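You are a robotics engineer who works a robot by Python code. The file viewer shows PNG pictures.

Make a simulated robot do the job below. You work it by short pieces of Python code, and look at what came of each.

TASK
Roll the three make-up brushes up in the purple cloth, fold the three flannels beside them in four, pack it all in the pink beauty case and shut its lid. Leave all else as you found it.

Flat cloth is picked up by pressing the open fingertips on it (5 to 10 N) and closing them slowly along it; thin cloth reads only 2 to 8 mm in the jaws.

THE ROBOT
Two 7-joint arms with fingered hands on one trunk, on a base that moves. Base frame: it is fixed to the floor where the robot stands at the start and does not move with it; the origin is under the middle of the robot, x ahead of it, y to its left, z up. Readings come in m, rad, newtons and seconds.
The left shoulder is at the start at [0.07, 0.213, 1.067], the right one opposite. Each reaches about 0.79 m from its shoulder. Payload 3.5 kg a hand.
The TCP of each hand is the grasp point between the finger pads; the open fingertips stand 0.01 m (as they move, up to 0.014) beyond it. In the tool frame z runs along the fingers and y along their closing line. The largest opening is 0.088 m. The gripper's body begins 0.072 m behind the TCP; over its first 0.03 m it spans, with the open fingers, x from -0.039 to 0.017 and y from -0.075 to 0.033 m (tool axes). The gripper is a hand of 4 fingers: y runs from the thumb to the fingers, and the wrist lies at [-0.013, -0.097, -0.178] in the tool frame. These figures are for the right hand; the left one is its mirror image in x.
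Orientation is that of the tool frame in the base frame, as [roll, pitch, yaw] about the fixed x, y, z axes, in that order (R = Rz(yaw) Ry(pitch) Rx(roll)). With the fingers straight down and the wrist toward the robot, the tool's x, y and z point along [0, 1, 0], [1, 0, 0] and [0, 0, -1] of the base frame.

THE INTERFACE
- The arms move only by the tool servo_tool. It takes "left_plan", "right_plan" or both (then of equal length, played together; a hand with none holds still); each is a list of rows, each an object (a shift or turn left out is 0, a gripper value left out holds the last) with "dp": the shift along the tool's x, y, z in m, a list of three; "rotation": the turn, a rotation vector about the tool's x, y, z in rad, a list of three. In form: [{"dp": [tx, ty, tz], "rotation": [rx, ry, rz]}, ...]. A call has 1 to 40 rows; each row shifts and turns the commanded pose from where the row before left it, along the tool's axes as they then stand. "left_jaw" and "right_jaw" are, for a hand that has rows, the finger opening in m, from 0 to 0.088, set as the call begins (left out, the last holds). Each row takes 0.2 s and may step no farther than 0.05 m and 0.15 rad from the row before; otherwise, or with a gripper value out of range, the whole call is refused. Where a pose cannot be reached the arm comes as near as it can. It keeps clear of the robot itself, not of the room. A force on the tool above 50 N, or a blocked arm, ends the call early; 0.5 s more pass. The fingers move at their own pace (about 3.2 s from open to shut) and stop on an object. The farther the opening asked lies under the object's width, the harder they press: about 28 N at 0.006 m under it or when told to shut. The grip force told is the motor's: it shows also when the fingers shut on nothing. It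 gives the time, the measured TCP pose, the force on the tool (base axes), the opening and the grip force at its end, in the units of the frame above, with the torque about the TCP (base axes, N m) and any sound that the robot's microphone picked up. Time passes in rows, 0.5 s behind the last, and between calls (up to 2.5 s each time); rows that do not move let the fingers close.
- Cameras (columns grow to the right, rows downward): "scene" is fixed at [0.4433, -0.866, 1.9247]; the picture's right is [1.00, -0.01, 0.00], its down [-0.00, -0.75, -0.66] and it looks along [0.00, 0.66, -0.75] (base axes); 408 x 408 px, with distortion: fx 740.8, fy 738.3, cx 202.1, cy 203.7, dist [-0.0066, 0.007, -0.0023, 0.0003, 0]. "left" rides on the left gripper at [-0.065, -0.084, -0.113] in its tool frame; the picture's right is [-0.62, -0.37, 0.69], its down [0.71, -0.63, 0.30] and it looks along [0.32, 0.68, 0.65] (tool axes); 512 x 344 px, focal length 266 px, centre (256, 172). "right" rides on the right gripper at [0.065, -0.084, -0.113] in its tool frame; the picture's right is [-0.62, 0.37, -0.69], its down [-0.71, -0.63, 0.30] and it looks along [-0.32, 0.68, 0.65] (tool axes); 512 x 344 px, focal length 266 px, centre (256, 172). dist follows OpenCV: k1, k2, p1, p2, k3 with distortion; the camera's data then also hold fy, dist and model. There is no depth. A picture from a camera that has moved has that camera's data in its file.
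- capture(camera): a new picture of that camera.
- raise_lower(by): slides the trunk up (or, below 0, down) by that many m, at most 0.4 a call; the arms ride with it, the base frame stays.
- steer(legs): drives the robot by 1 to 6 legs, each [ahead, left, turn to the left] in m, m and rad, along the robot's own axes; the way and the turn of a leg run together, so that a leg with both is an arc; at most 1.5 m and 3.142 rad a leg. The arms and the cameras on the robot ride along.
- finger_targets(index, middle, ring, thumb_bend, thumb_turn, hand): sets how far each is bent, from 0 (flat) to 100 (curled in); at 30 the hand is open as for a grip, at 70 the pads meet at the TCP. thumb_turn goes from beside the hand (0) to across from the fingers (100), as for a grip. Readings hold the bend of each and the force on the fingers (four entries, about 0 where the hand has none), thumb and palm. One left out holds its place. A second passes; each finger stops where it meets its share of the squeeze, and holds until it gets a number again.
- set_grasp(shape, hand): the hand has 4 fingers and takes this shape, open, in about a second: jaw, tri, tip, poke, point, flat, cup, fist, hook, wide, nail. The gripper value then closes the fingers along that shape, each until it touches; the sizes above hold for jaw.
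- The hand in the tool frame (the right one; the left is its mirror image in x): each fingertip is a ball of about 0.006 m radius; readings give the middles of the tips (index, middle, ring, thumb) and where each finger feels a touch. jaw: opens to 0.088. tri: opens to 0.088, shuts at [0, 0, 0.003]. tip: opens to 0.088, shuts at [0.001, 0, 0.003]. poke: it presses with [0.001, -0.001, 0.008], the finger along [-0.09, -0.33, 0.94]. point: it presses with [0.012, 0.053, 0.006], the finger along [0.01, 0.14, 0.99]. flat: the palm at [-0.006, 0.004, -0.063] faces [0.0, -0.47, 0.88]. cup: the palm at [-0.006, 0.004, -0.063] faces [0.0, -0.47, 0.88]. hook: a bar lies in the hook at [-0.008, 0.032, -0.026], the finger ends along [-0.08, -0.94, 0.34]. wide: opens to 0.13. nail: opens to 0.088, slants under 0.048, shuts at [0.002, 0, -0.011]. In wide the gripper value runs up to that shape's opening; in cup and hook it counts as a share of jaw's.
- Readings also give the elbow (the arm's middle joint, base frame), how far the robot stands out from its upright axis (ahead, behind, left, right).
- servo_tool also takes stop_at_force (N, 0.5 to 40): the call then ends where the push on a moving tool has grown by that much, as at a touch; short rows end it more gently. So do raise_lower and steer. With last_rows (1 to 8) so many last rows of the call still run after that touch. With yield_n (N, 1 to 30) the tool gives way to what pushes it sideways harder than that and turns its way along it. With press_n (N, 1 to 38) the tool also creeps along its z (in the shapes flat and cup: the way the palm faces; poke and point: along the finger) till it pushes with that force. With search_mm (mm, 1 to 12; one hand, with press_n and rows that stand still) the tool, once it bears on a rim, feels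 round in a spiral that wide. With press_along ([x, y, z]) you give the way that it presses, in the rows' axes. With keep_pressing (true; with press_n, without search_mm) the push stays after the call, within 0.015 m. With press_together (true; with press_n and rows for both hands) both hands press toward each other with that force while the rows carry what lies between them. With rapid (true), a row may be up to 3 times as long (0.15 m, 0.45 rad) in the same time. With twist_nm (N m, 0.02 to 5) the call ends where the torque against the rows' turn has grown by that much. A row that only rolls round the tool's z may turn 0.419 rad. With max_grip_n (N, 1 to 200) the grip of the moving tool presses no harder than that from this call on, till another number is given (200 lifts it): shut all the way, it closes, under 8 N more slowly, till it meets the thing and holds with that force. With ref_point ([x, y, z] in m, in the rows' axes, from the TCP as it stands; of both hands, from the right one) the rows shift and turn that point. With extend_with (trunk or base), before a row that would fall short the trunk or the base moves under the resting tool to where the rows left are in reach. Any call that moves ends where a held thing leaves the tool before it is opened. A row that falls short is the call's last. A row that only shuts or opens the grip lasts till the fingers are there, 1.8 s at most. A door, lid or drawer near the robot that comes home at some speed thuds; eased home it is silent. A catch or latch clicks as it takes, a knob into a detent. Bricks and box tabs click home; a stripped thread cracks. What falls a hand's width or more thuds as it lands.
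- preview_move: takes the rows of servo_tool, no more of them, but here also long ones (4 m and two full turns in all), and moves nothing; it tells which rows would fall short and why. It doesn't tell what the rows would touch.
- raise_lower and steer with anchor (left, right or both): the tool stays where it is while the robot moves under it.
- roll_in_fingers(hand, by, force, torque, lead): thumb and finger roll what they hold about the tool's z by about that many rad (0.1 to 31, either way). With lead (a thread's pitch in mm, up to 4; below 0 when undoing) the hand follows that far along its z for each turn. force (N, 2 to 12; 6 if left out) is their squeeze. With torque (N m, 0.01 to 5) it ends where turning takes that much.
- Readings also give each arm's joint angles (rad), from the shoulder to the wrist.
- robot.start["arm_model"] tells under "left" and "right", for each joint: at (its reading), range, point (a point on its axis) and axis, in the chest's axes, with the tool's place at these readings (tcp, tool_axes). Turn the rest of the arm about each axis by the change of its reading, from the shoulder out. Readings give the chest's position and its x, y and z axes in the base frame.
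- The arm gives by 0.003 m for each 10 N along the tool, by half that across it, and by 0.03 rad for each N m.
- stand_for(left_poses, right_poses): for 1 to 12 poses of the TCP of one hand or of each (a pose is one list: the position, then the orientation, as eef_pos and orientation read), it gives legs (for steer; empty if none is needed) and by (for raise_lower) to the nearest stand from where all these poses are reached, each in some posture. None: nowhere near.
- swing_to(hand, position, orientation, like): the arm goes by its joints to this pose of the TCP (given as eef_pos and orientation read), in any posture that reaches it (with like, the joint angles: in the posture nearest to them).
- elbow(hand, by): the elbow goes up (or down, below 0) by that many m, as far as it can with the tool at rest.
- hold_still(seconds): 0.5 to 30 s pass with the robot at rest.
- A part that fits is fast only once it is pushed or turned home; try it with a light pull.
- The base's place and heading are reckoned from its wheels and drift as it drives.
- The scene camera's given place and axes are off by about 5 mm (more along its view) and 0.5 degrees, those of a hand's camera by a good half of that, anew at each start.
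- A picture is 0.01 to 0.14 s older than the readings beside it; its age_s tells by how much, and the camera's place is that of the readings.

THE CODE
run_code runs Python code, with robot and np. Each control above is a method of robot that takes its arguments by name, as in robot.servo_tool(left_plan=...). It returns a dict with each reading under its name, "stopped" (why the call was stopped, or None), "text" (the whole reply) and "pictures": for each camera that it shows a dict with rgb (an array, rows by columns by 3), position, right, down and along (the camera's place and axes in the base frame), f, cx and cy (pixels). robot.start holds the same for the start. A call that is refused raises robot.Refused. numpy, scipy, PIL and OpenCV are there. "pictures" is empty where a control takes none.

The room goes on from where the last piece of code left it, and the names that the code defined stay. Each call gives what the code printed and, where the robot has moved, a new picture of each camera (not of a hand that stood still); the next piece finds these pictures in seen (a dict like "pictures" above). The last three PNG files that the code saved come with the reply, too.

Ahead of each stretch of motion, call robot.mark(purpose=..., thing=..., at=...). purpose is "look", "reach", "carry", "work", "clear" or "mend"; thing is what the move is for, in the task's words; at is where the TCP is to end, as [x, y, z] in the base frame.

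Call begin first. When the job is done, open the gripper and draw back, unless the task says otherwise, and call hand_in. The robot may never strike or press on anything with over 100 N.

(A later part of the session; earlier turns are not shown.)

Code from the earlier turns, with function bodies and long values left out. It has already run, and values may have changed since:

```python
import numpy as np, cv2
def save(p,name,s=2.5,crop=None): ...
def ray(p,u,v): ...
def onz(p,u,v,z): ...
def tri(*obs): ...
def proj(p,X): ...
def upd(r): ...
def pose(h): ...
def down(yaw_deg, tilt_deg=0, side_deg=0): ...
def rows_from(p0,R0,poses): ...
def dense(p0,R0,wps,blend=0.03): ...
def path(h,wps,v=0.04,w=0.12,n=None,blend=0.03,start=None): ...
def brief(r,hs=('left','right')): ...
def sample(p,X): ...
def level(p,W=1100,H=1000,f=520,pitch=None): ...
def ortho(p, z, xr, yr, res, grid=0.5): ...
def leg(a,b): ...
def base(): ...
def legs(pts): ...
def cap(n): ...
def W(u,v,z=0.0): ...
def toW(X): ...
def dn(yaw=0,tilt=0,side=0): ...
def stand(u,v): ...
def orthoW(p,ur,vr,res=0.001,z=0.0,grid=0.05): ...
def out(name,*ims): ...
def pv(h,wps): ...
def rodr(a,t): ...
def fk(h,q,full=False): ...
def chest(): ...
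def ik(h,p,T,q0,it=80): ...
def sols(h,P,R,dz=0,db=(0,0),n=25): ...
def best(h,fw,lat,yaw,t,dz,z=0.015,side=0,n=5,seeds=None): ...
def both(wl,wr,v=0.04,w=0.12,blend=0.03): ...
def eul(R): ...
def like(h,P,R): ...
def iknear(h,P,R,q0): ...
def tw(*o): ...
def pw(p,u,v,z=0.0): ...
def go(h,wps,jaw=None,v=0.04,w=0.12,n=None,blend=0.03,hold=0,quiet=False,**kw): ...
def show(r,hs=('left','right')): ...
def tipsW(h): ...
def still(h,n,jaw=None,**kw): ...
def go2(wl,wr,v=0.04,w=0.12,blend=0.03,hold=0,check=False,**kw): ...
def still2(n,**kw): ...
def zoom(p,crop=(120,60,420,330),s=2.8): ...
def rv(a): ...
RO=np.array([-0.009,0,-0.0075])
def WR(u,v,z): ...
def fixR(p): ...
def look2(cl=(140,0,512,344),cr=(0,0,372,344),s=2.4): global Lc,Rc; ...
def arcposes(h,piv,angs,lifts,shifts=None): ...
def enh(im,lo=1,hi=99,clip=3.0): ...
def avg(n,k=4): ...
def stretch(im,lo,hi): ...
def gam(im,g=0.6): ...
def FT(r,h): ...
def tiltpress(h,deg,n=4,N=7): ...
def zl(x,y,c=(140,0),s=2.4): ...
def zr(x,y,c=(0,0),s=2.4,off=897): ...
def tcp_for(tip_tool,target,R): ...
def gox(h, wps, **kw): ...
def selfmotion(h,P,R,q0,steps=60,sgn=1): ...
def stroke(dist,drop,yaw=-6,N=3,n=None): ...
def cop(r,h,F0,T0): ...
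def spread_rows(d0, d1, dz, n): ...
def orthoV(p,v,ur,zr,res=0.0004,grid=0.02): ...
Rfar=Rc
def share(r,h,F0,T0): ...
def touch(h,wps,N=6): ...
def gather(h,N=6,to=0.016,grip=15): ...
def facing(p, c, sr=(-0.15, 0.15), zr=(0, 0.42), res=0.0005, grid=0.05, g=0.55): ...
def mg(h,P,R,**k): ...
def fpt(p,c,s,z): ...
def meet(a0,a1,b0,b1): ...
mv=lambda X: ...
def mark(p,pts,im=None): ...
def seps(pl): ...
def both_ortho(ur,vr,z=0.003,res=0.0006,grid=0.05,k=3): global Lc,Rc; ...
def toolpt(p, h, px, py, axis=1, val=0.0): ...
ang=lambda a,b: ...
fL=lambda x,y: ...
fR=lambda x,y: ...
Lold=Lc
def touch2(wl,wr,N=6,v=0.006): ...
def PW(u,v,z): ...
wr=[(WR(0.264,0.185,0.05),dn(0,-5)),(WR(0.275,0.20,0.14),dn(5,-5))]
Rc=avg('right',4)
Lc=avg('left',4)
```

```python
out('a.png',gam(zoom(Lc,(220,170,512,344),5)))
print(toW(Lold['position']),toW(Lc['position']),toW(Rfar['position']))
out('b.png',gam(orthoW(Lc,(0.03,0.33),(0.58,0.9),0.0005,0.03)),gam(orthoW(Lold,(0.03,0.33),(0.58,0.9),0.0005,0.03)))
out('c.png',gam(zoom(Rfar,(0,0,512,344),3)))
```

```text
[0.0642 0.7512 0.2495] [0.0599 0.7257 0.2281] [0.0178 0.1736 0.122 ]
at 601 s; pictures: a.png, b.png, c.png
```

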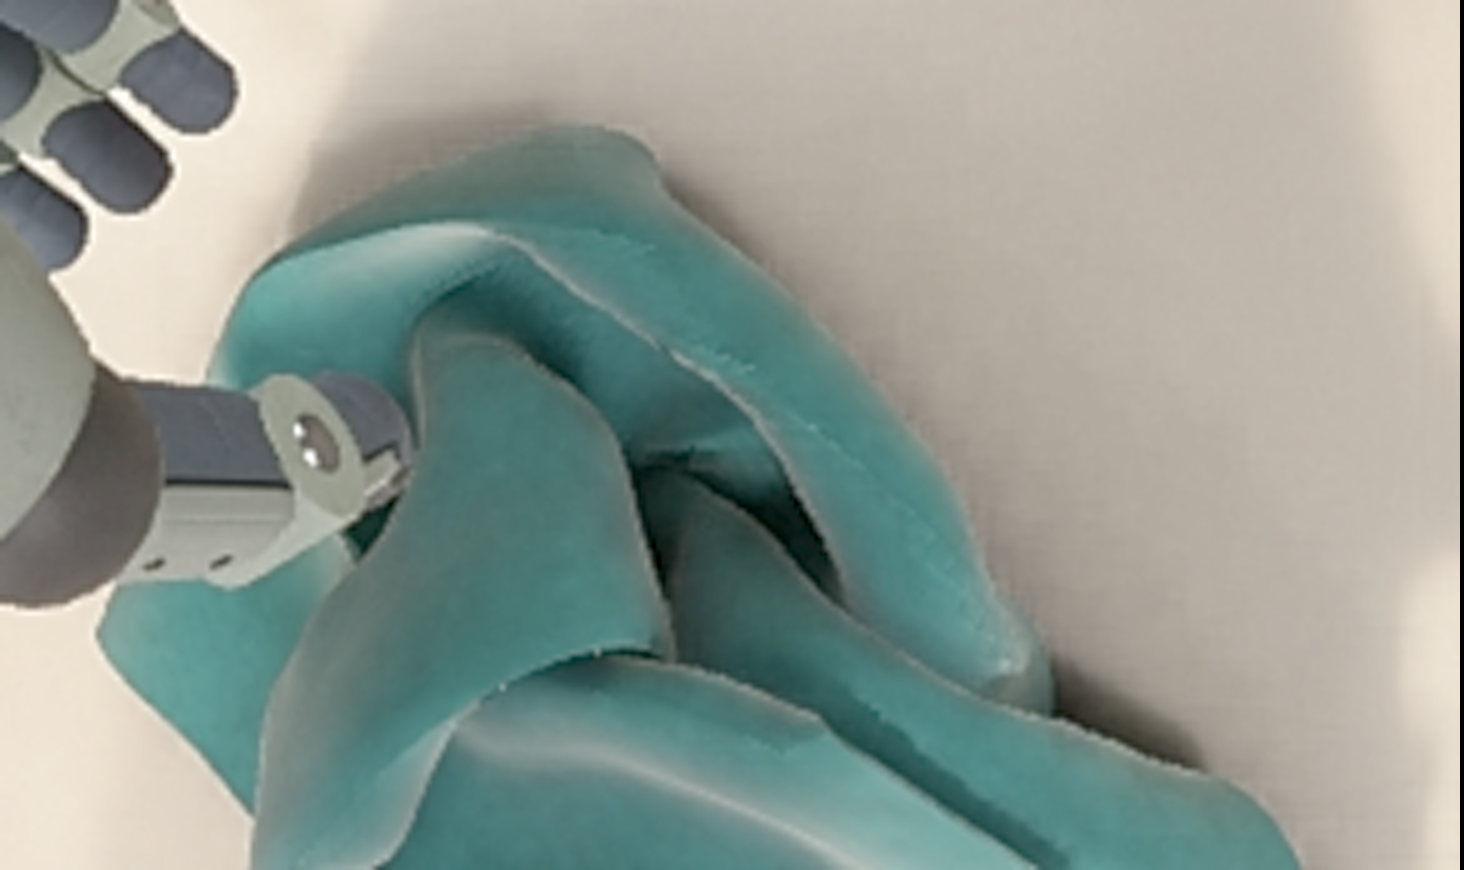

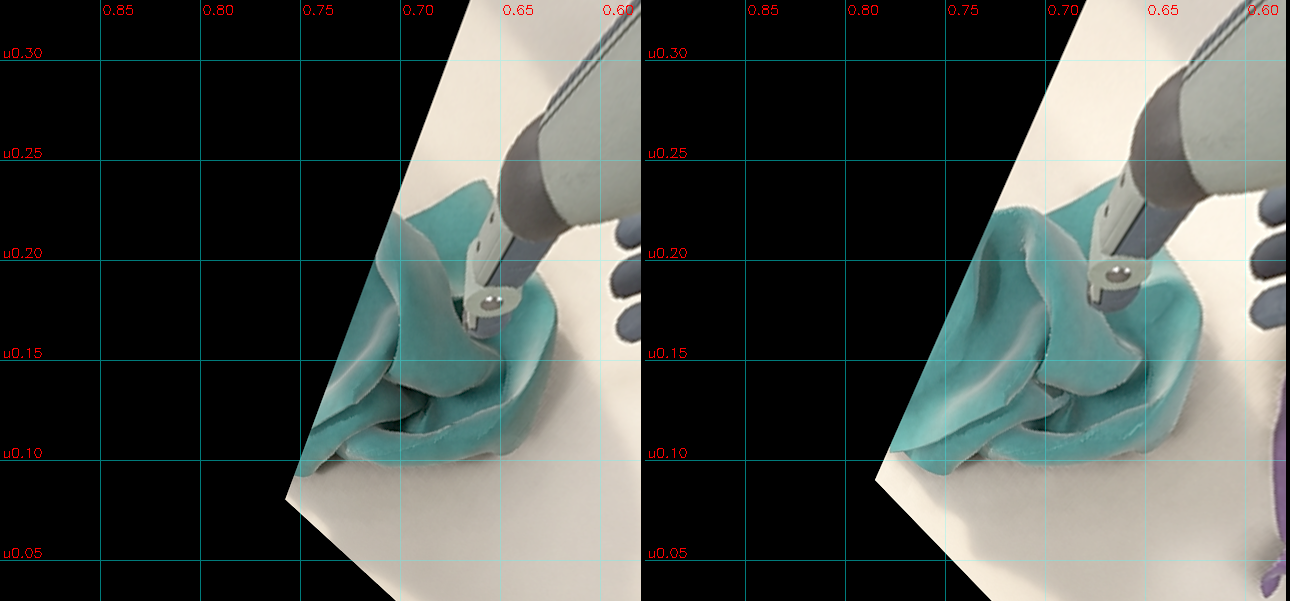

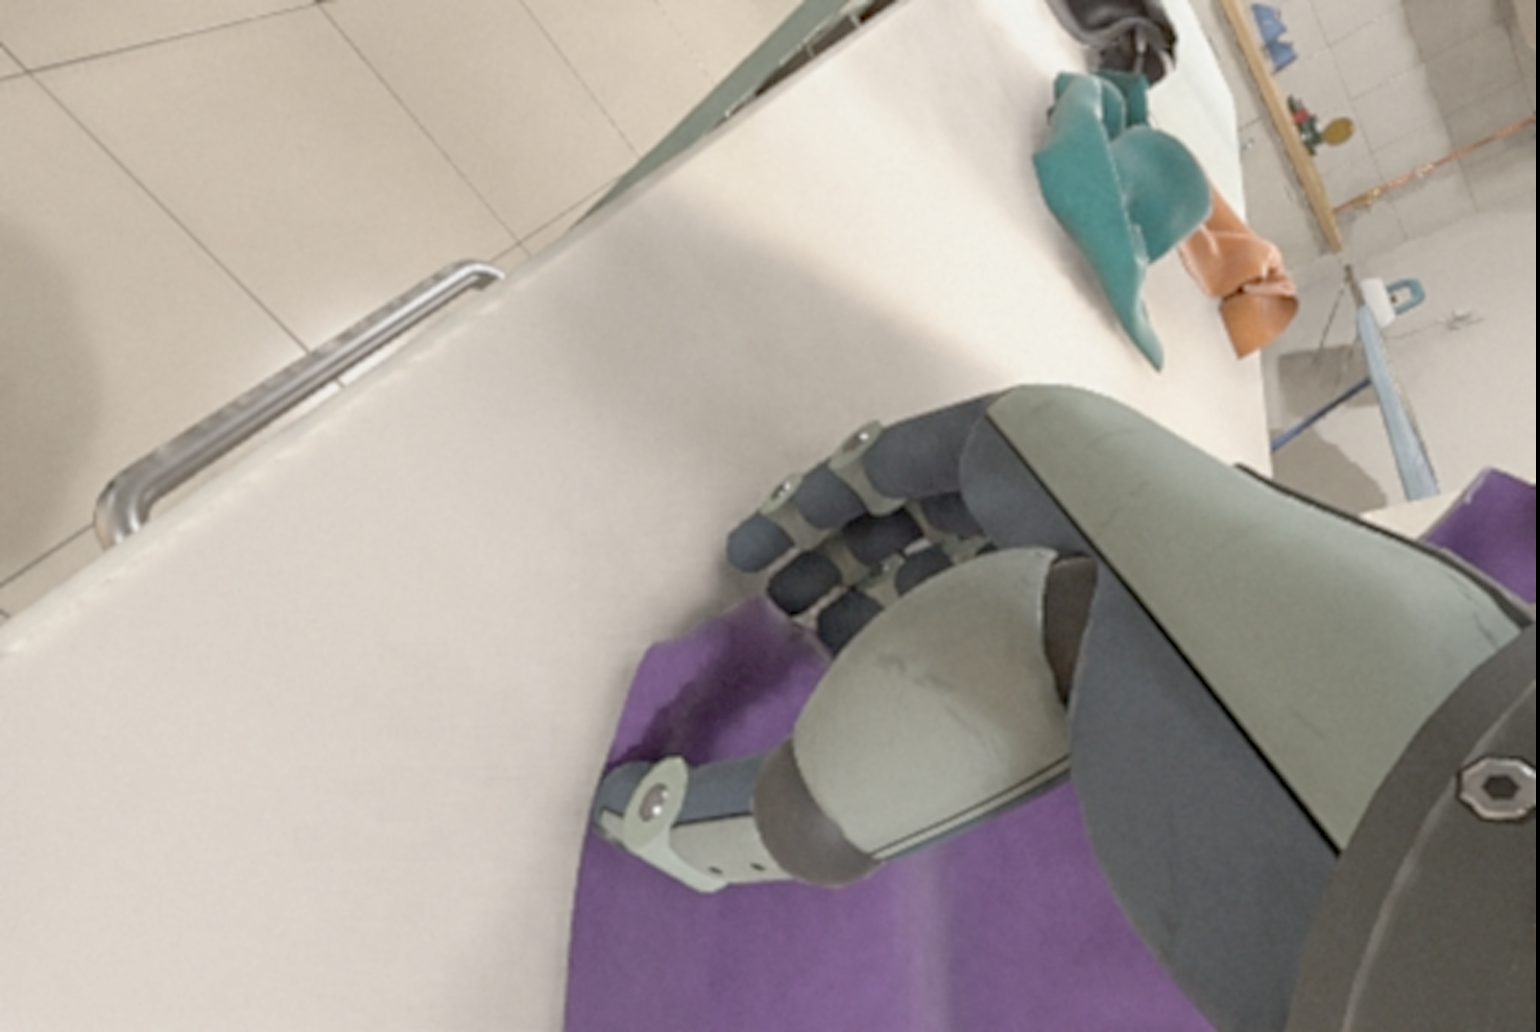

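```python
L0=Lc
robot.mark(purpose='reach',thing='teal flannel (corner)',at=list(W(0.232,0.652,0.085)))
print(mg('left',W(0.232,0.652,0.01),dn(-25,0)),mg('left',W(0.232,0.652,0.01),dn(-100,0)))
r=go('left',[(W(0.19,0.66,0.115),dn(-58,-3)),(W(0.236,0.652,0.085),dn(-30,0))],v=0.03,w=0.14,jaw=0.04)
Lc=avg('left',4)
out('a.png',gam(zoom(Lc,(160,130,460,344),4)),gam(orthoW(Lc,(0.12,0.30),(0.58,0.76),0.00025,0.005,0.02)))
```

```text
(0.88, array([ 1.89,  0.48,  0.43,  1.42,  0.07, -0.03, -0.91])) None
t 603.3 stopped: None
  left [0.2365 0.6518 0.0851] F [-0.3 -0.3 -1. ] gap 0.04 grip 0.0 ff [0.0, 0.1, 0.1, 0.0, 0.0, 0.1] q [ 1.75  0.77  1.16  1.43  0.66 -0.05 -1.37]
at 603 s; pictures: scene, left, a.png
```

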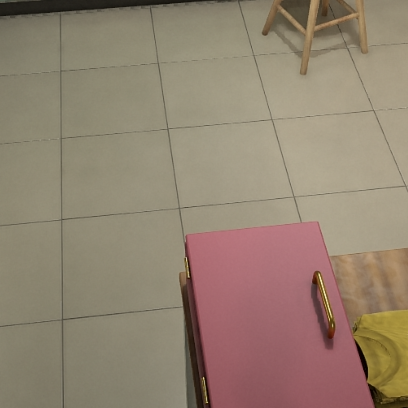

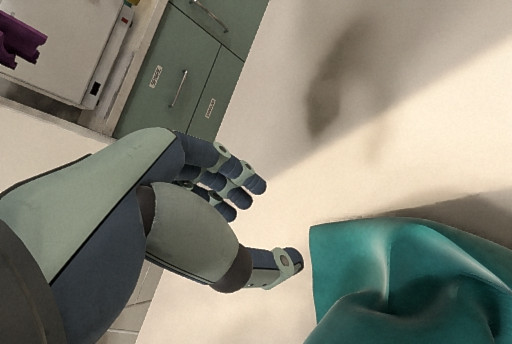

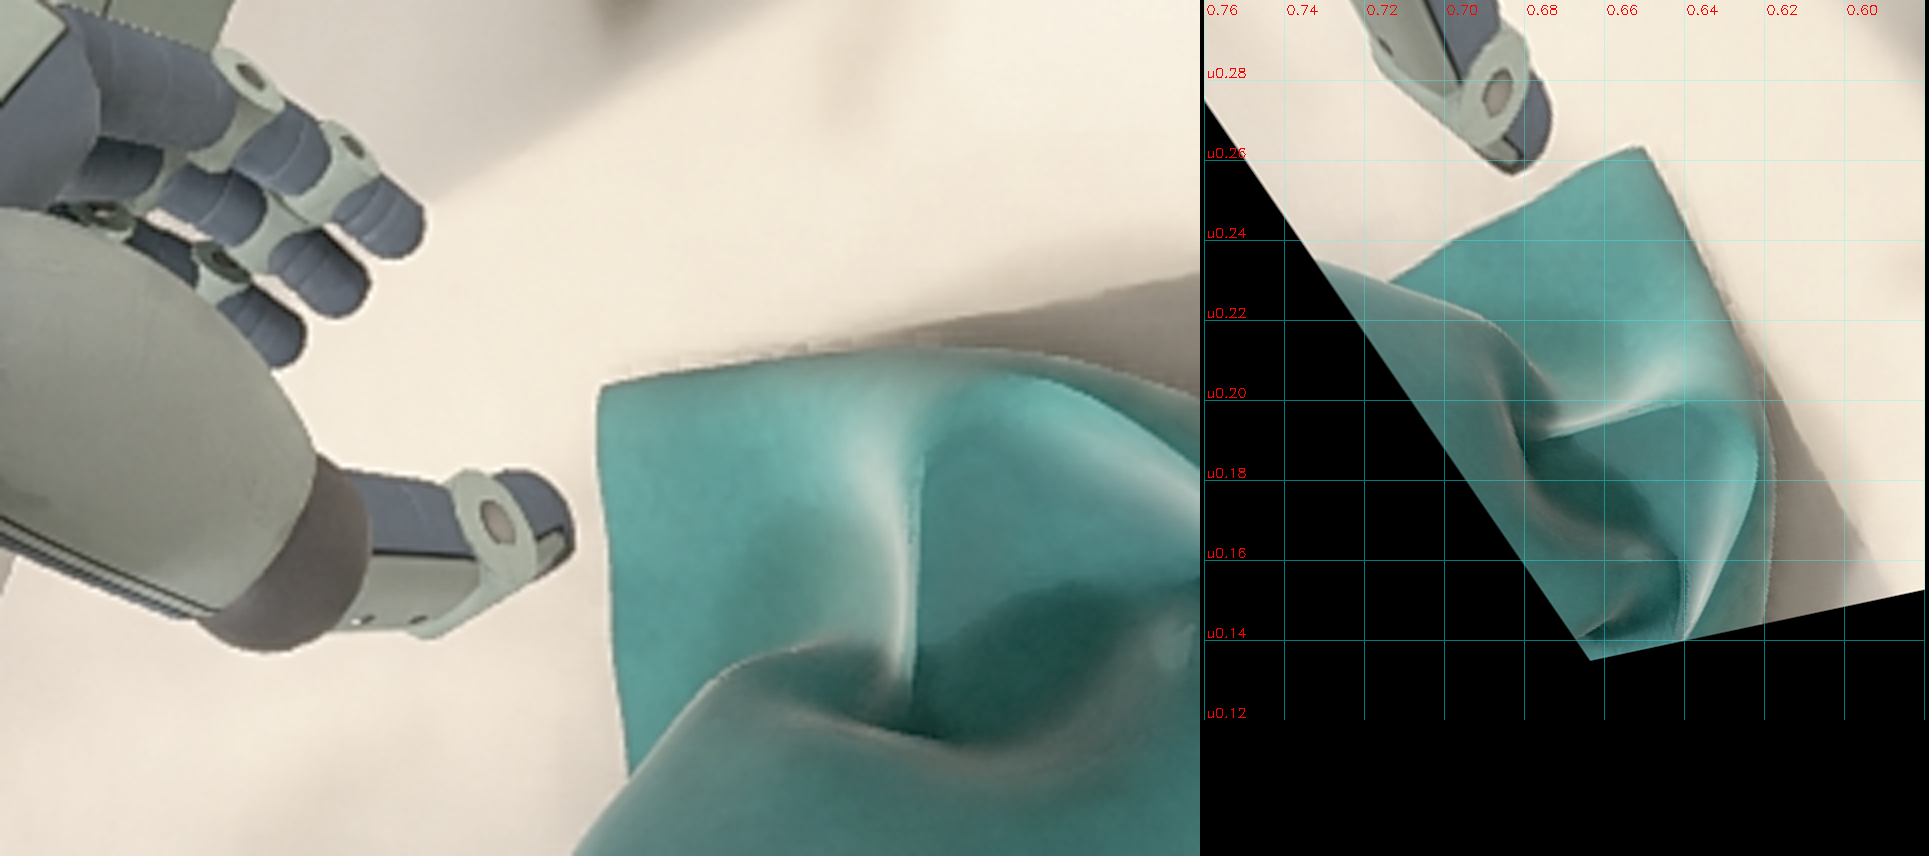

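```python
print(tw((L0,240,297),(Lc,310.2,227)),tw((Rfar,1160/3,370/3),(Lc,310.2,227)))
print(tw((L0,220+345/5,170+540/5),(Lc,160+905/4,130+620/4)))
out('a.png',gam(zoom(Rfar,(335,10,440,135),8)))
```

```text
(array([0.2627, 0.6508, 0.0044]), [0.0005, 0.0005]) (array([0.2622, 0.6521, 0.0002]), [0.0034, 0.0034])
(array([0.1926, 0.6651, 0.0108]), [0.0006, 0.0006])
at 603 s; pictures: a.png
```

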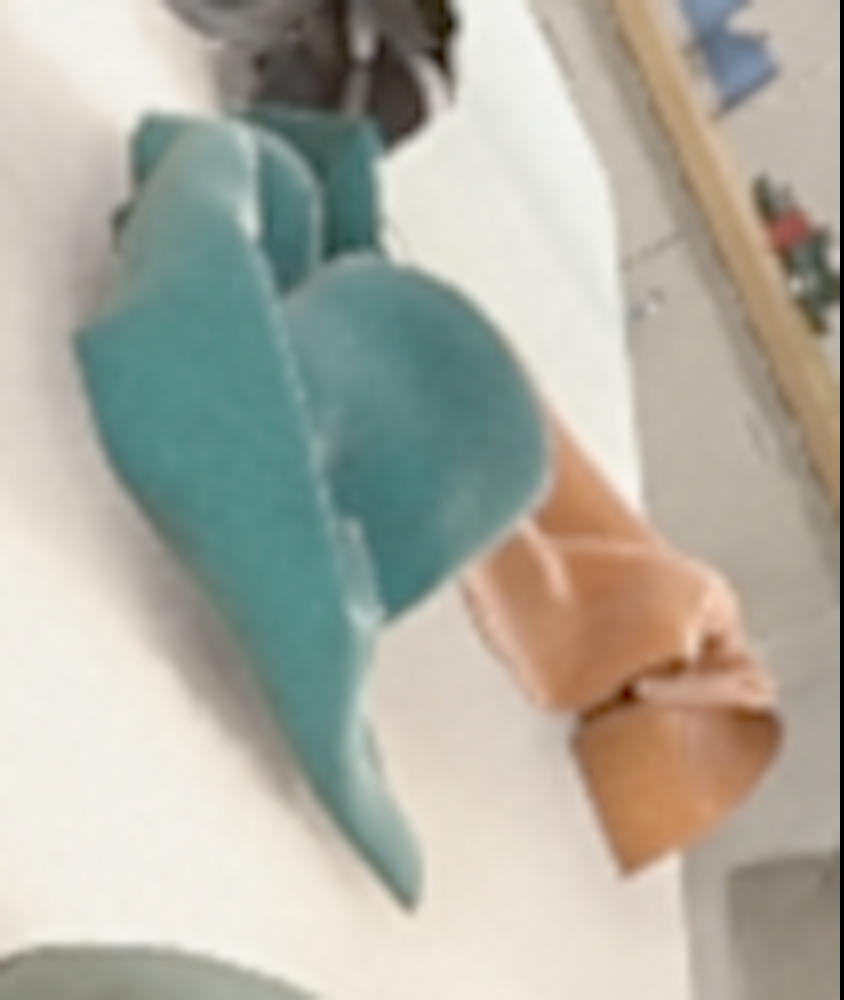

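```python
Rg=dn(-24,0.3)
robot.mark(purpose='reach',thing='teal flannel (corner)',at=list(W(0.231,0.659,0.01)))
r=go('left',[(W(0.232,0.658,0.03),Rg)],v=0.02,jaw=0.035,quiet=True)
r=touch('left',[(W(0.231,0.659,0.008),Rg)])
r=gather('left')
Lc=cap('left');out('a.png',gam(zoom(Lc,(180,130,400,330),4.5)))
```

```text
left finger share 1.09 [-0.2  0.4  6.4] z [0.0073 0.007  0.0107 0.0077]
left finger share 0.43 [-0.4  0.5  7.8] z [0.0076 0.0085 0.0111 0.0069]
t 611.1 stopped: None
  left [0.2314 0.6581 0.0088] F [-0.1 -0.6  6.6] gap 0.0113 grip 1.6 ff [0.1, 0.1, 0.0, 0.1, 0.0, 0.0] q [ 1.59  0.77  1.1   1.43  0.46  0.1  -1.33]
at 611 s; pictures: scene, left, a.png
```

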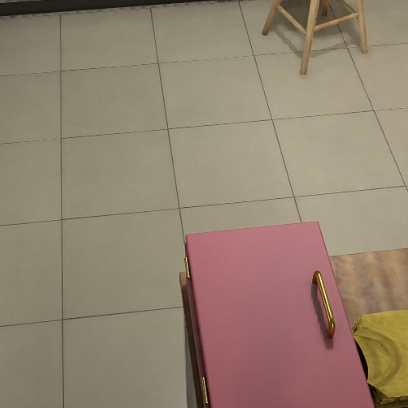

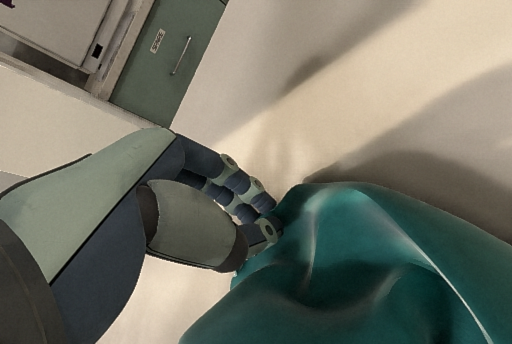

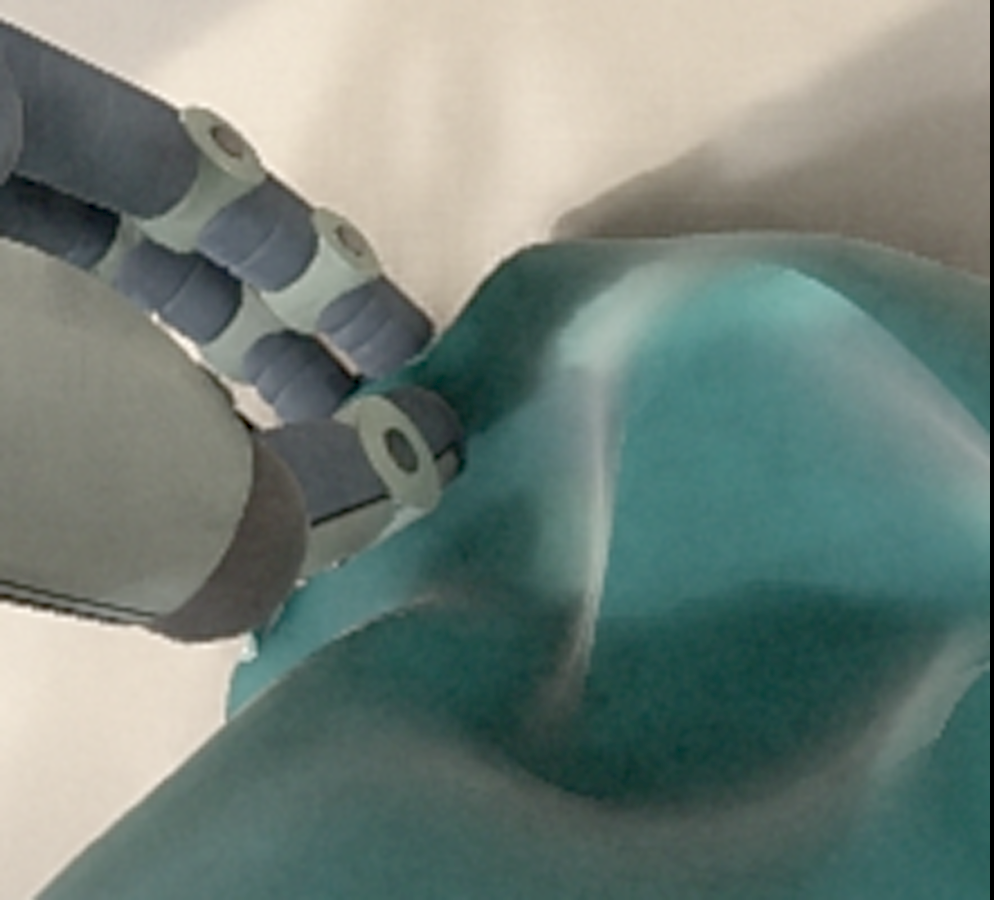

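```python
r=still('left',3,jaw=0,max_grip_n=15)
robot.mark(purpose='work',thing='teal flannel (lift by a corner to spread it)',at=list(W(0.22,0.65,0.08)))
r=go('left',[(W(0.228,0.657,0.04),Rg),(W(0.22,0.65,0.085),dn(-24,6))],v=0.02)
Lc=cap('left');out('a.png',gam(zoom(Lc,(150,100,450,344),3.5)))
for P,R in ((W(0.22,0.56,0.45),dn(-20,60)),(W(0.22,0.56,0.45),dn(-50,60)),(W(0.22,0.56,0.45),dn(10,60)),(W(0.25,0.56,0.42),dn(-12,55))): print(mg('left',P,R))
for P in (WR(0.1,0.40,0.16),WR(0.2,0.5,0.14),WR(0.05,0.42,0.2)): print(mg('right',P,dn(-45,0,70)))
```

```text
t 612.4 stopped: None
  left [0.2312 0.6584 0.009 ] F [ 0.2 -0.4  6.7] gap 0.0065 grip 14.9 ff [0.1, 0.0, 0.0, 0.0, 0.0, 0.1] q [ 1.59  0.77  1.1   1.43  0.46  0.1  -1.33]
t 614.1 stopped: None
  left [0.2202 0.6513 0.0801] F [-0.3 -0.2 -0.9] gap 0.0046 grip 15.4 ff [0.0, 0.0, 0.1, 0.0, 0.0, 0.0] q [ 1.76  0.88  1.12  1.63  0.55  0.14 -1.26]
(0.57, array([ 1.62,  0.96,  1.99,  2.03,  0.44,  0.69, -1.38]))
(0.89, array([ 1.94,  1.04,  1.44,  1.72, -0.01, -0.19, -1.33]))
(0.47, array([ 1.46,  0.61,  2.09,  2.03,  0.06,  1.54, -1.96]))
(0.35, array([ 2.62,  0.55,  0.59,  1.96,  0.12,  0.72, -0.64]))
(0.26, array([1.68, 0.48, 0.92, 2.35, 0.13, 1.66, 0.46]))
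(0.61, array([ 1.35,  0.25,  1.17,  1.77, -0.49,  1.4 , -0.34]))
None
at 614 s; pictures: scene, left, a.png
```

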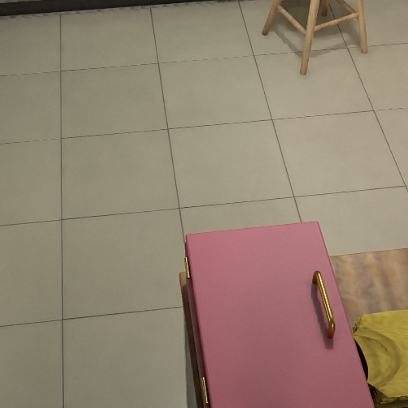

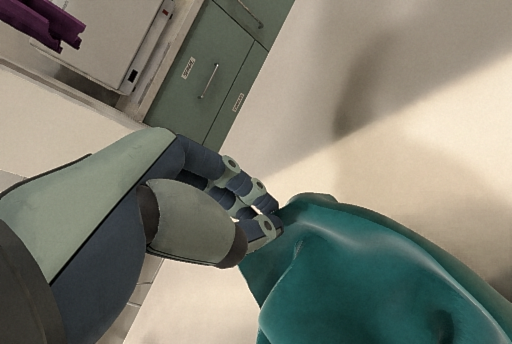

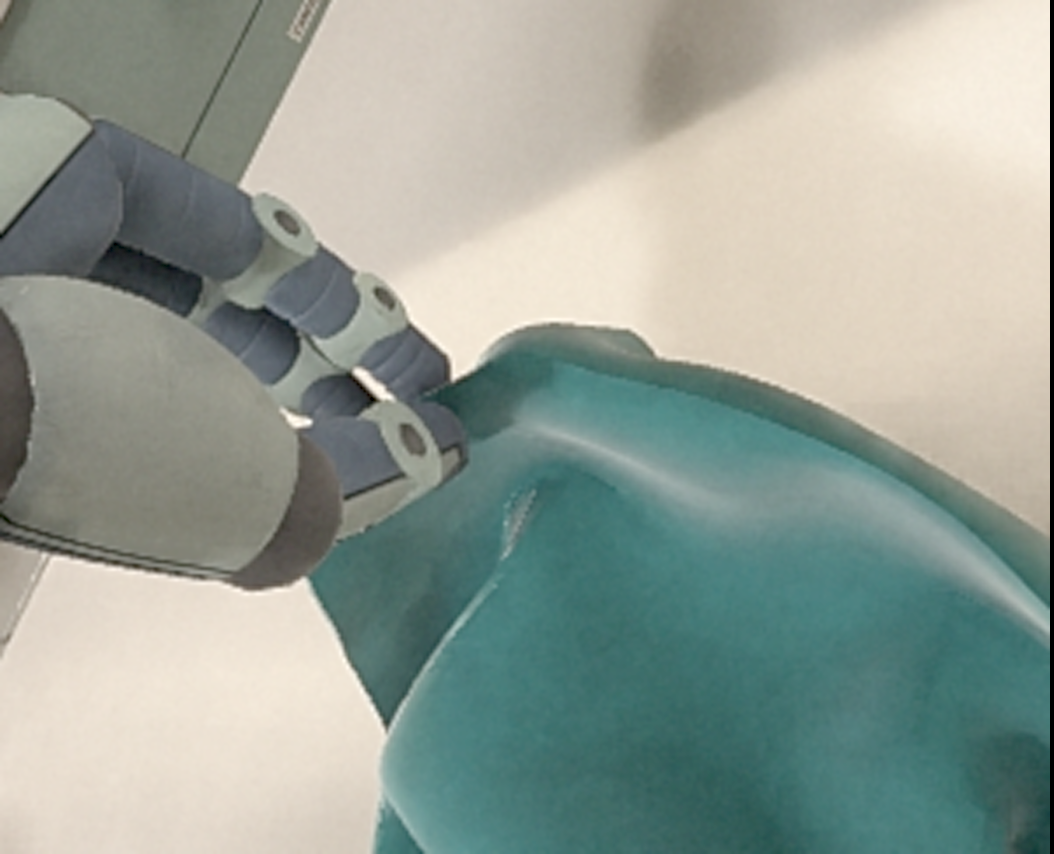

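```python
CAM={'left':dict(p=[-0.065,-0.084,-0.113],r=[-0.62,-0.37,0.69],d=[0.71,-0.63,0.30],a=[0.32,0.68,0.65]),'right':dict(p=[0.065,-0.084,-0.113],r=[-0.62,0.37,-0.69],d=[-0.71,-0.63,0.30],a=[-0.32,0.68,0.65])}
def vcam(h,P,R,pts):
    c=CAM[h];o=P+R.apply(c['p']);X=np.array([W(*q) for q in pts])-o
    a=X@R.apply(c['a']);return np.c_[256+266*(X@R.apply(c['r']))/a,172+266*(X@R.apply(c['d']))/a].round(0).astype(int).tolist(),toW(o).round(2)
pts=[(0.24,0.55,0.42),(0.24,0.55,0.28),(0.24,0.55,0.14),(0.24,0.55,0.02)]
for P,R in [(WR(0.17,0.33,0.2),dn(-45,0,70)),(WR(0.17,0.33,0.2),dn(-20,0,70)),(WR(0.17,0.33,0.2),dn(0,0,80)),(WR(0.18,0.33,0.2),dn(-10,10,85)),(WR(0.18,0.33,0.22),dn(0,20,75)),(WR(0.18,0.35,0.22),dn(30,45,30))]:
    print(vcam('right',P,R,pts),mg('right',P,R))
```

```text
([[-891, -118], [-217, 229], [2, 342], [99, 392]], array([0.04, 0.33, 0.29])) (0.35, array([ 1.45,  0.89,  1.18,  2.27, -0.55,  1.22, -0.54]))
([[-257, -75], [-30, 136], [85, 242], [146, 298]], array([0.05, 0.28, 0.29])) (0.49, array([ 2.17,  0.64,  0.22,  2.13, -0.71,  0.57, -0.03]))
([[-39, -3], [82, 127], [163, 213], [213, 267]], array([0.08, 0.23, 0.28])) (0.78, array([ 1.88,  0.88,  0.54,  1.83, -0.67, -0.06, -0.1 ]))
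([[-26, 45], [70, 166], [145, 261], [198, 328]], array([0.06, 0.24, 0.25])) (0.75, array([ 1.47,  0.99,  0.99,  1.87, -0.68,  0.06, -0.43]))
([[58, 15], [109, 142], [151, 246], [182, 322]], array([0.06, 0.24, 0.27])) (0.78, array([ 1.51,  1.04,  1.11,  1.83, -0.49, -0.12, -0.59]))
([[236, -18], [181, 89], [128, 193], [83, 280]], array([0.04, 0.27, 0.25])) (0.72, array([ 1.67,  1.01,  1.06,  1.89, -0.36, -0.08, -1.29]))
at 614 s; pictures: none, as the robot has not moved
```

```python
robot.mark(purpose='work',thing='teal flannel (lift by a corner to spread it)',at=list(W(0.24,0.55,0.44)))
wl=[(W(0.21,0.63,0.20),dn(-23,25)),(W(0.24,0.56,0.44),dn(-20,58))]
wr=[(WR(0.23,0.25,0.19),dn(3,8,35)),(WR(0.18,0.33,0.22),dn(0,20,75))]
r=go2(wl,wr,v=0.03,w=0.12,blend=0.05,check=True,right_jaw=0.034,hold=3)
Lc=avg('left',2);Rc=avg('right',3)
out('a.png',facing(Rc,(0.24,0.56),(-0.17,0.17),(-0.02,0.48),0.0005),gam(zoom(Lc,(0,0,512,344),2.2)))
```

```text
t 618.4 stopped: None
  left [0.2399 0.558  0.4403] F [ 0.3  0.3 -1.8] gap 0.0043 grip 14.7 ff [0.1, 0.1, 0.1, 0.0, 0.1, 0.1] q [ 2.04  0.95  1.43  1.96  0.26  0.62 -1.23]
  right [0.1701 0.3293 0.2127] F [-0.1  1.5  1. ] gap 0.034 grip 0.1 ff [0.0, 0.1, 0.1, 0.0, 0.0, 0.0] q [ 1.74  0.95  0.74  1.83 -0.7  -0.06 -0.5 ]
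right of picture = [ 0.88 -0.47] view [0.47 0.88]
at 619 s; pictures: scene, right, left, a.png
```

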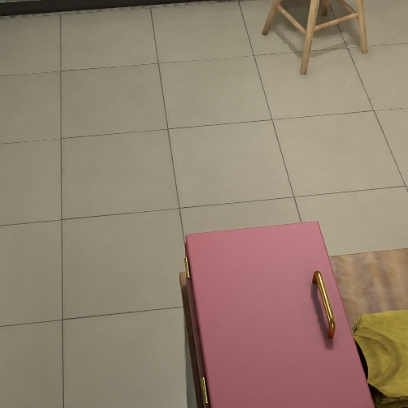

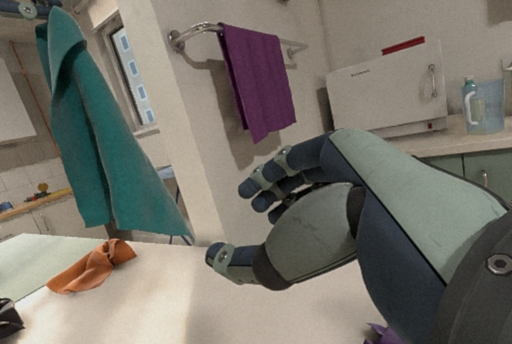

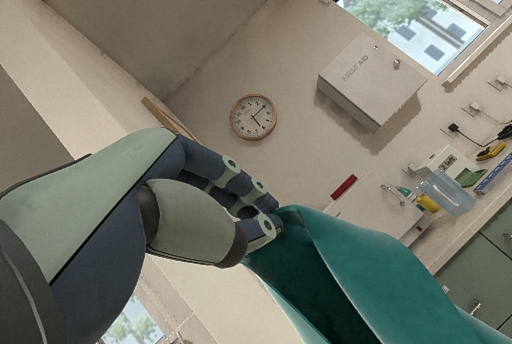

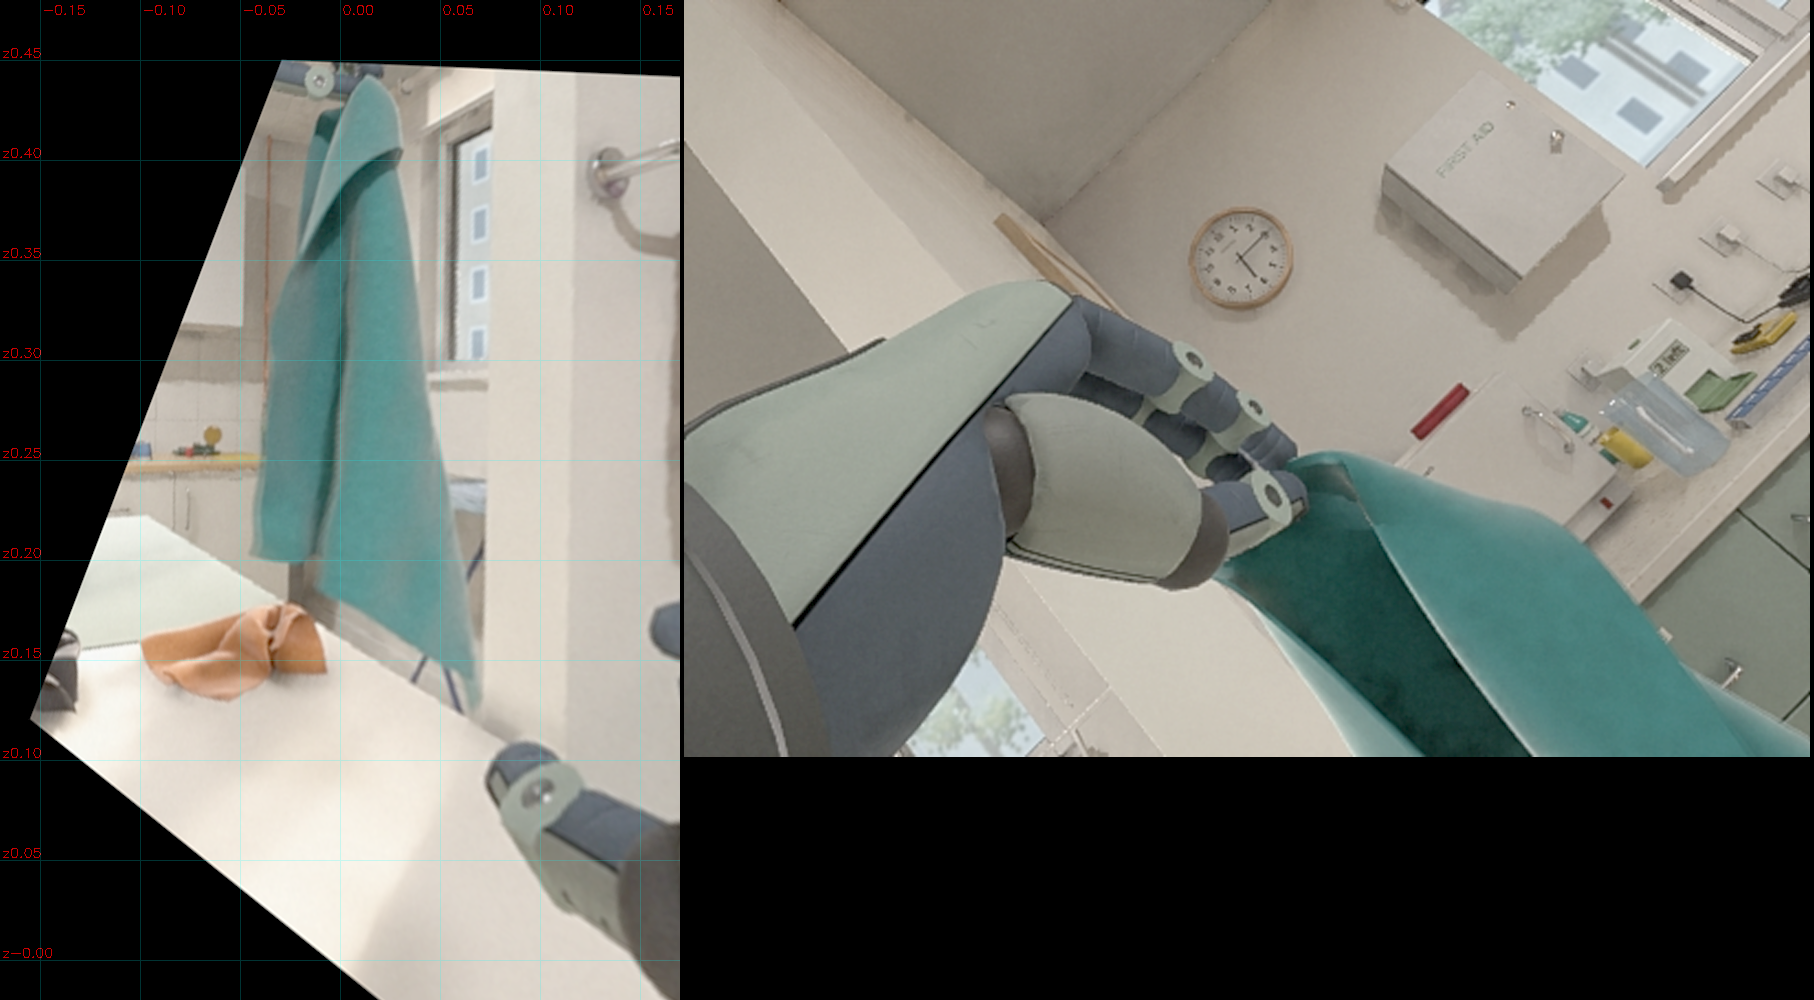

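```python
Rc=avg('right',6)
out('a.png',gam(zoom(Rc,(20,0,220,260),5),0.6),facing(Rc,(0.24,0.56),(-0.10,0.10),(0.10,0.30),0.00025,0.02))
```

```text
right of picture = [ 0.88 -0.47] view [0.47 0.88]
at 621 s; pictures: a.png
```

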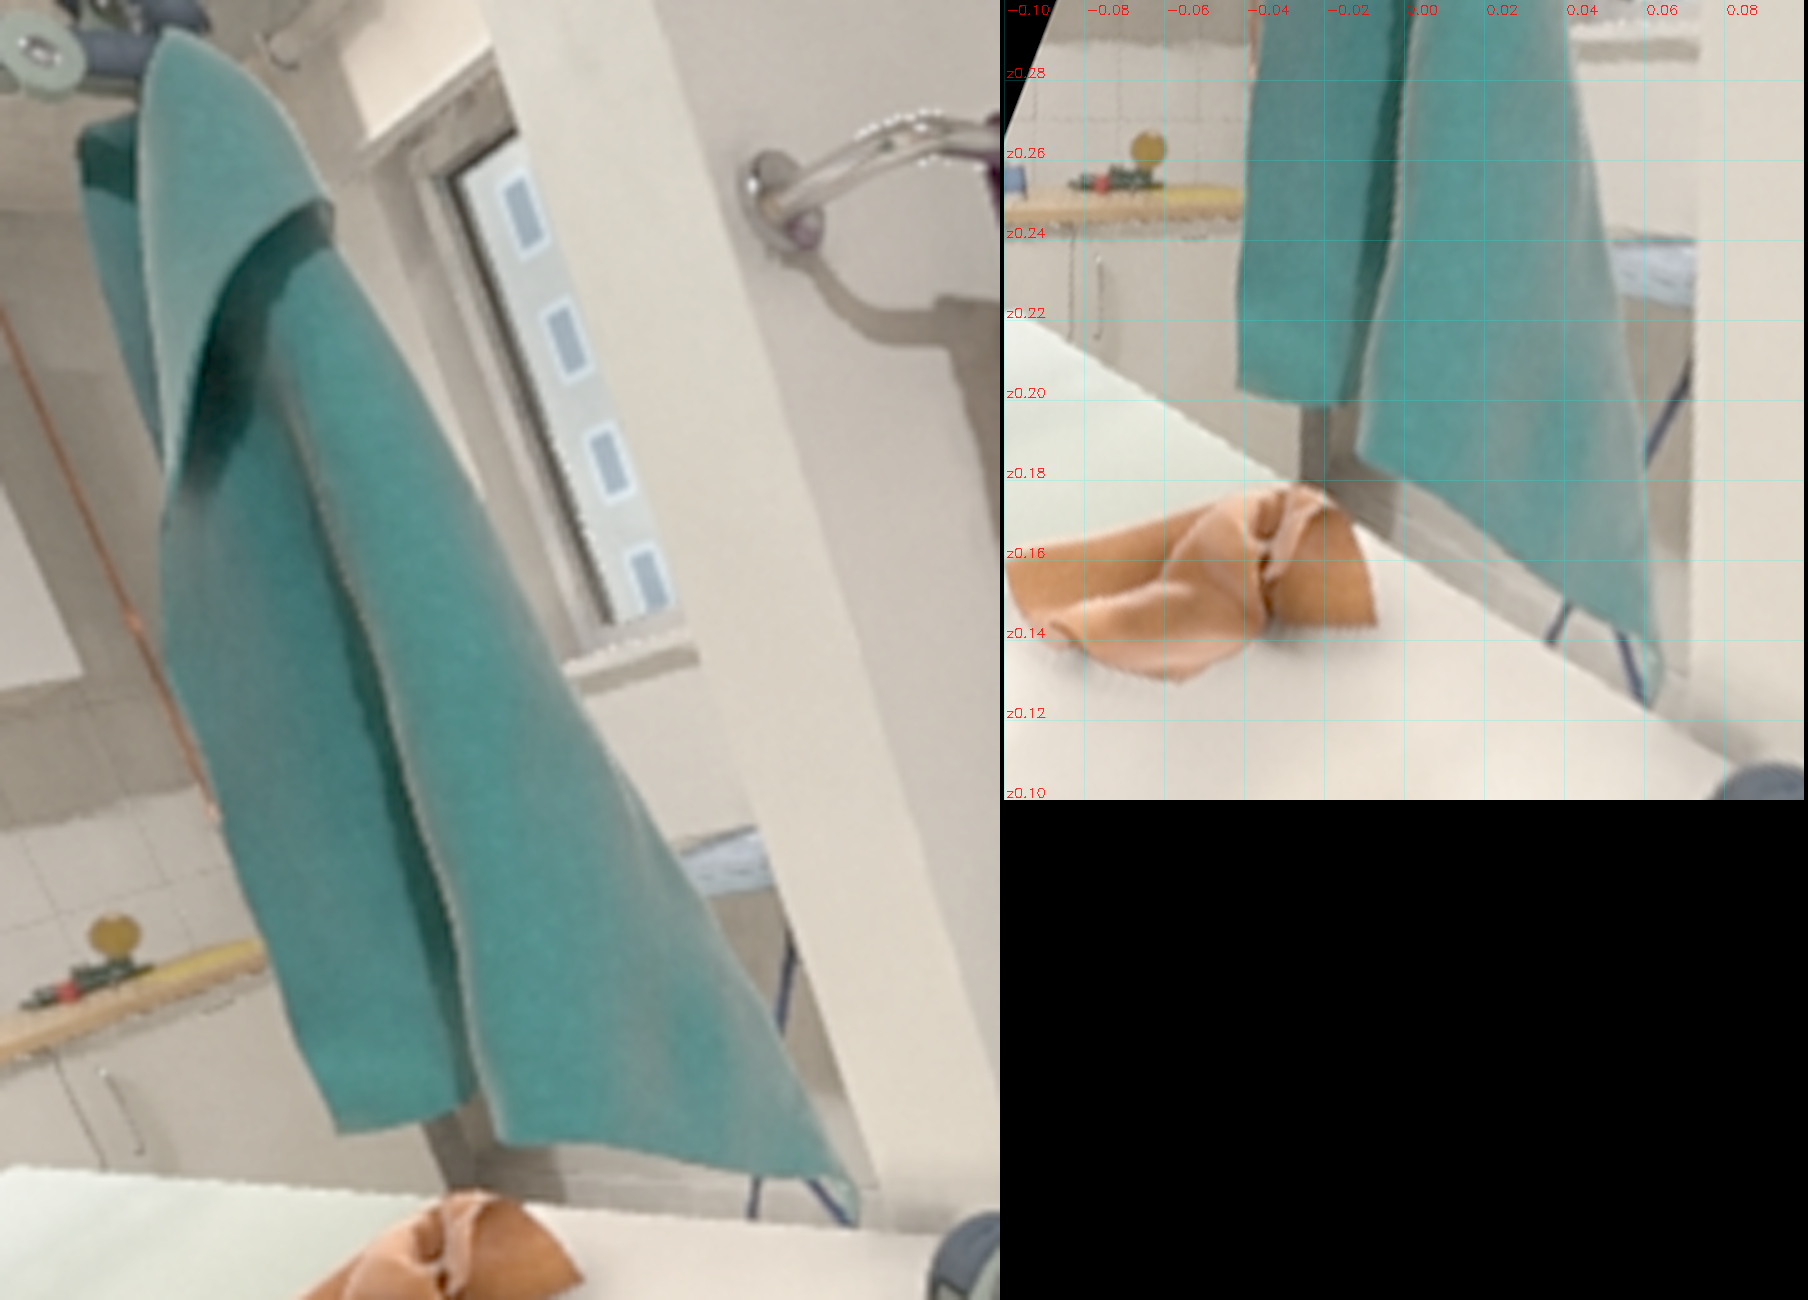

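```python
RA=Rc;PA=pose('left')
for u,v,z in ((0.27,0.55,0.40),(0.27,0.62,0.40),(0.30,0.5,0.38)):
    print((u,v,z),[ (y,t,(mg('left',W(u,v,z),dn(y,t)) or [None])[0]) for y in (10,25,40) for t in (35,60)])
for u,v in ((0.2,0.5),(0.24,0.5),(0.24,0.55),(0.24,0.45)):
    print((u,v),[(y,s,(mg('right',WR(u,v,0.17),dn(y,0,s)) or [None])[0]) for y in (-45,-60,-75) for s in (70,50)])
```

```text
(0.27, 0.55, 0.4) [(10, 35, 0.41), (10, 60, 0.6), (25, 35, 0.23), (25, 60, 0.3), (40, 35, 0.08), (40, 60, 0.08)]
(0.27, 0.62, 0.4) [(10, 35, 0.49), (10, 60, 0.66), (25, 35, 0.39), (25, 60, 0.41), (40, 35, 0.25), (40, 60, 0.04)]
(0.3, 0.5, 0.38) [(10, 35, 0.46), (10, 60, 0.62), (25, 35, 0.14), (25, 60, 0.35), (40, 35, 0.18), (40, 60, 0.09)]
(0.2, 0.5) [(-45, 70, 0.6), (-45, 50, 0.34), (-60, 70, 0.29), (-60, 50, 0.19), (-75, 70, 0.07), (-75, 50, None)]
(0.24, 0.5) [(-45, 70, 0.66), (-45, 50, 0.51), (-60, 70, 0.43), (-60, 50, 0.32), (-75, 70, 0.2), (-75, 50, 0.15)]
(0.24, 0.55) [(-45, 70, 0.52), (-45, 50, 0.39), (-60, 70, 0.32), (-60, 50, 0.27), (-75, 70, 0.15), (-75, 50, 0.09)]
(0.24, 0.45) [(-45, 70, 0.75), (-45, 50, 0.36), (-60, 70, 0.44), (-60, 50, 0.32), (-75, 70, 0.15), (-75, 50, 0.12)]
at 621 s; pictures: none, as the robot has not moved
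```

```python
robot.mark(purpose='reach',thing='teal flannel (second corner)',at=list(WR(0.16,0.42,0.185)))
wl=[(W(0.285,0.53,0.41),dn(20,58))]
wr=[(WR(0.16,0.415,0.185),dn(-42,0,70))]
print(vcam('right',*wr[0],[(0.245,0.52,0.17),(0.285,0.53,0.3),(0.33,0.55,0.1)]))
r=go2(wl,wr,v=0.02,w=0.09,check=True,hold=3)
Rc=avg('right',3)
out('a.png',gam(zoom(Rc,(0,0,400,344),3),0.6),facing(Rc,(0.265,0.53),(-0.12,0.12),(0.05,0.32),0.00033,0.02))
```

```text
([[108, 218], [-11, 68], [133, 227]], array([0.03, 0.41, 0.28]))
t 624.3 stopped: None
  left [0.2846 0.5308 0.4099] F [-0.3  0.2 -1.4] gap 0.0043 grip 14.5 ff [0.1, 0.0, 0.1, 0.0, 0.1, 0.0] q [ 1.66  0.29  1.99  1.53  1.24  1.6  -0.77]
  right [0.1519 0.4151 0.177 ] F [0.4 1.3 0.8] gap 0.034 grip 0.1 ff [0.1, 0.1, 0.0, 0.0, 0.0, 0.0] q [ 1.6   0.48  0.87  2.16 -0.96  1.4  -0.62]
right of picture = [ 0.48 -0.88] view [0.88 0.48]
at 625 s; pictures: scene, right, left, a.png
```

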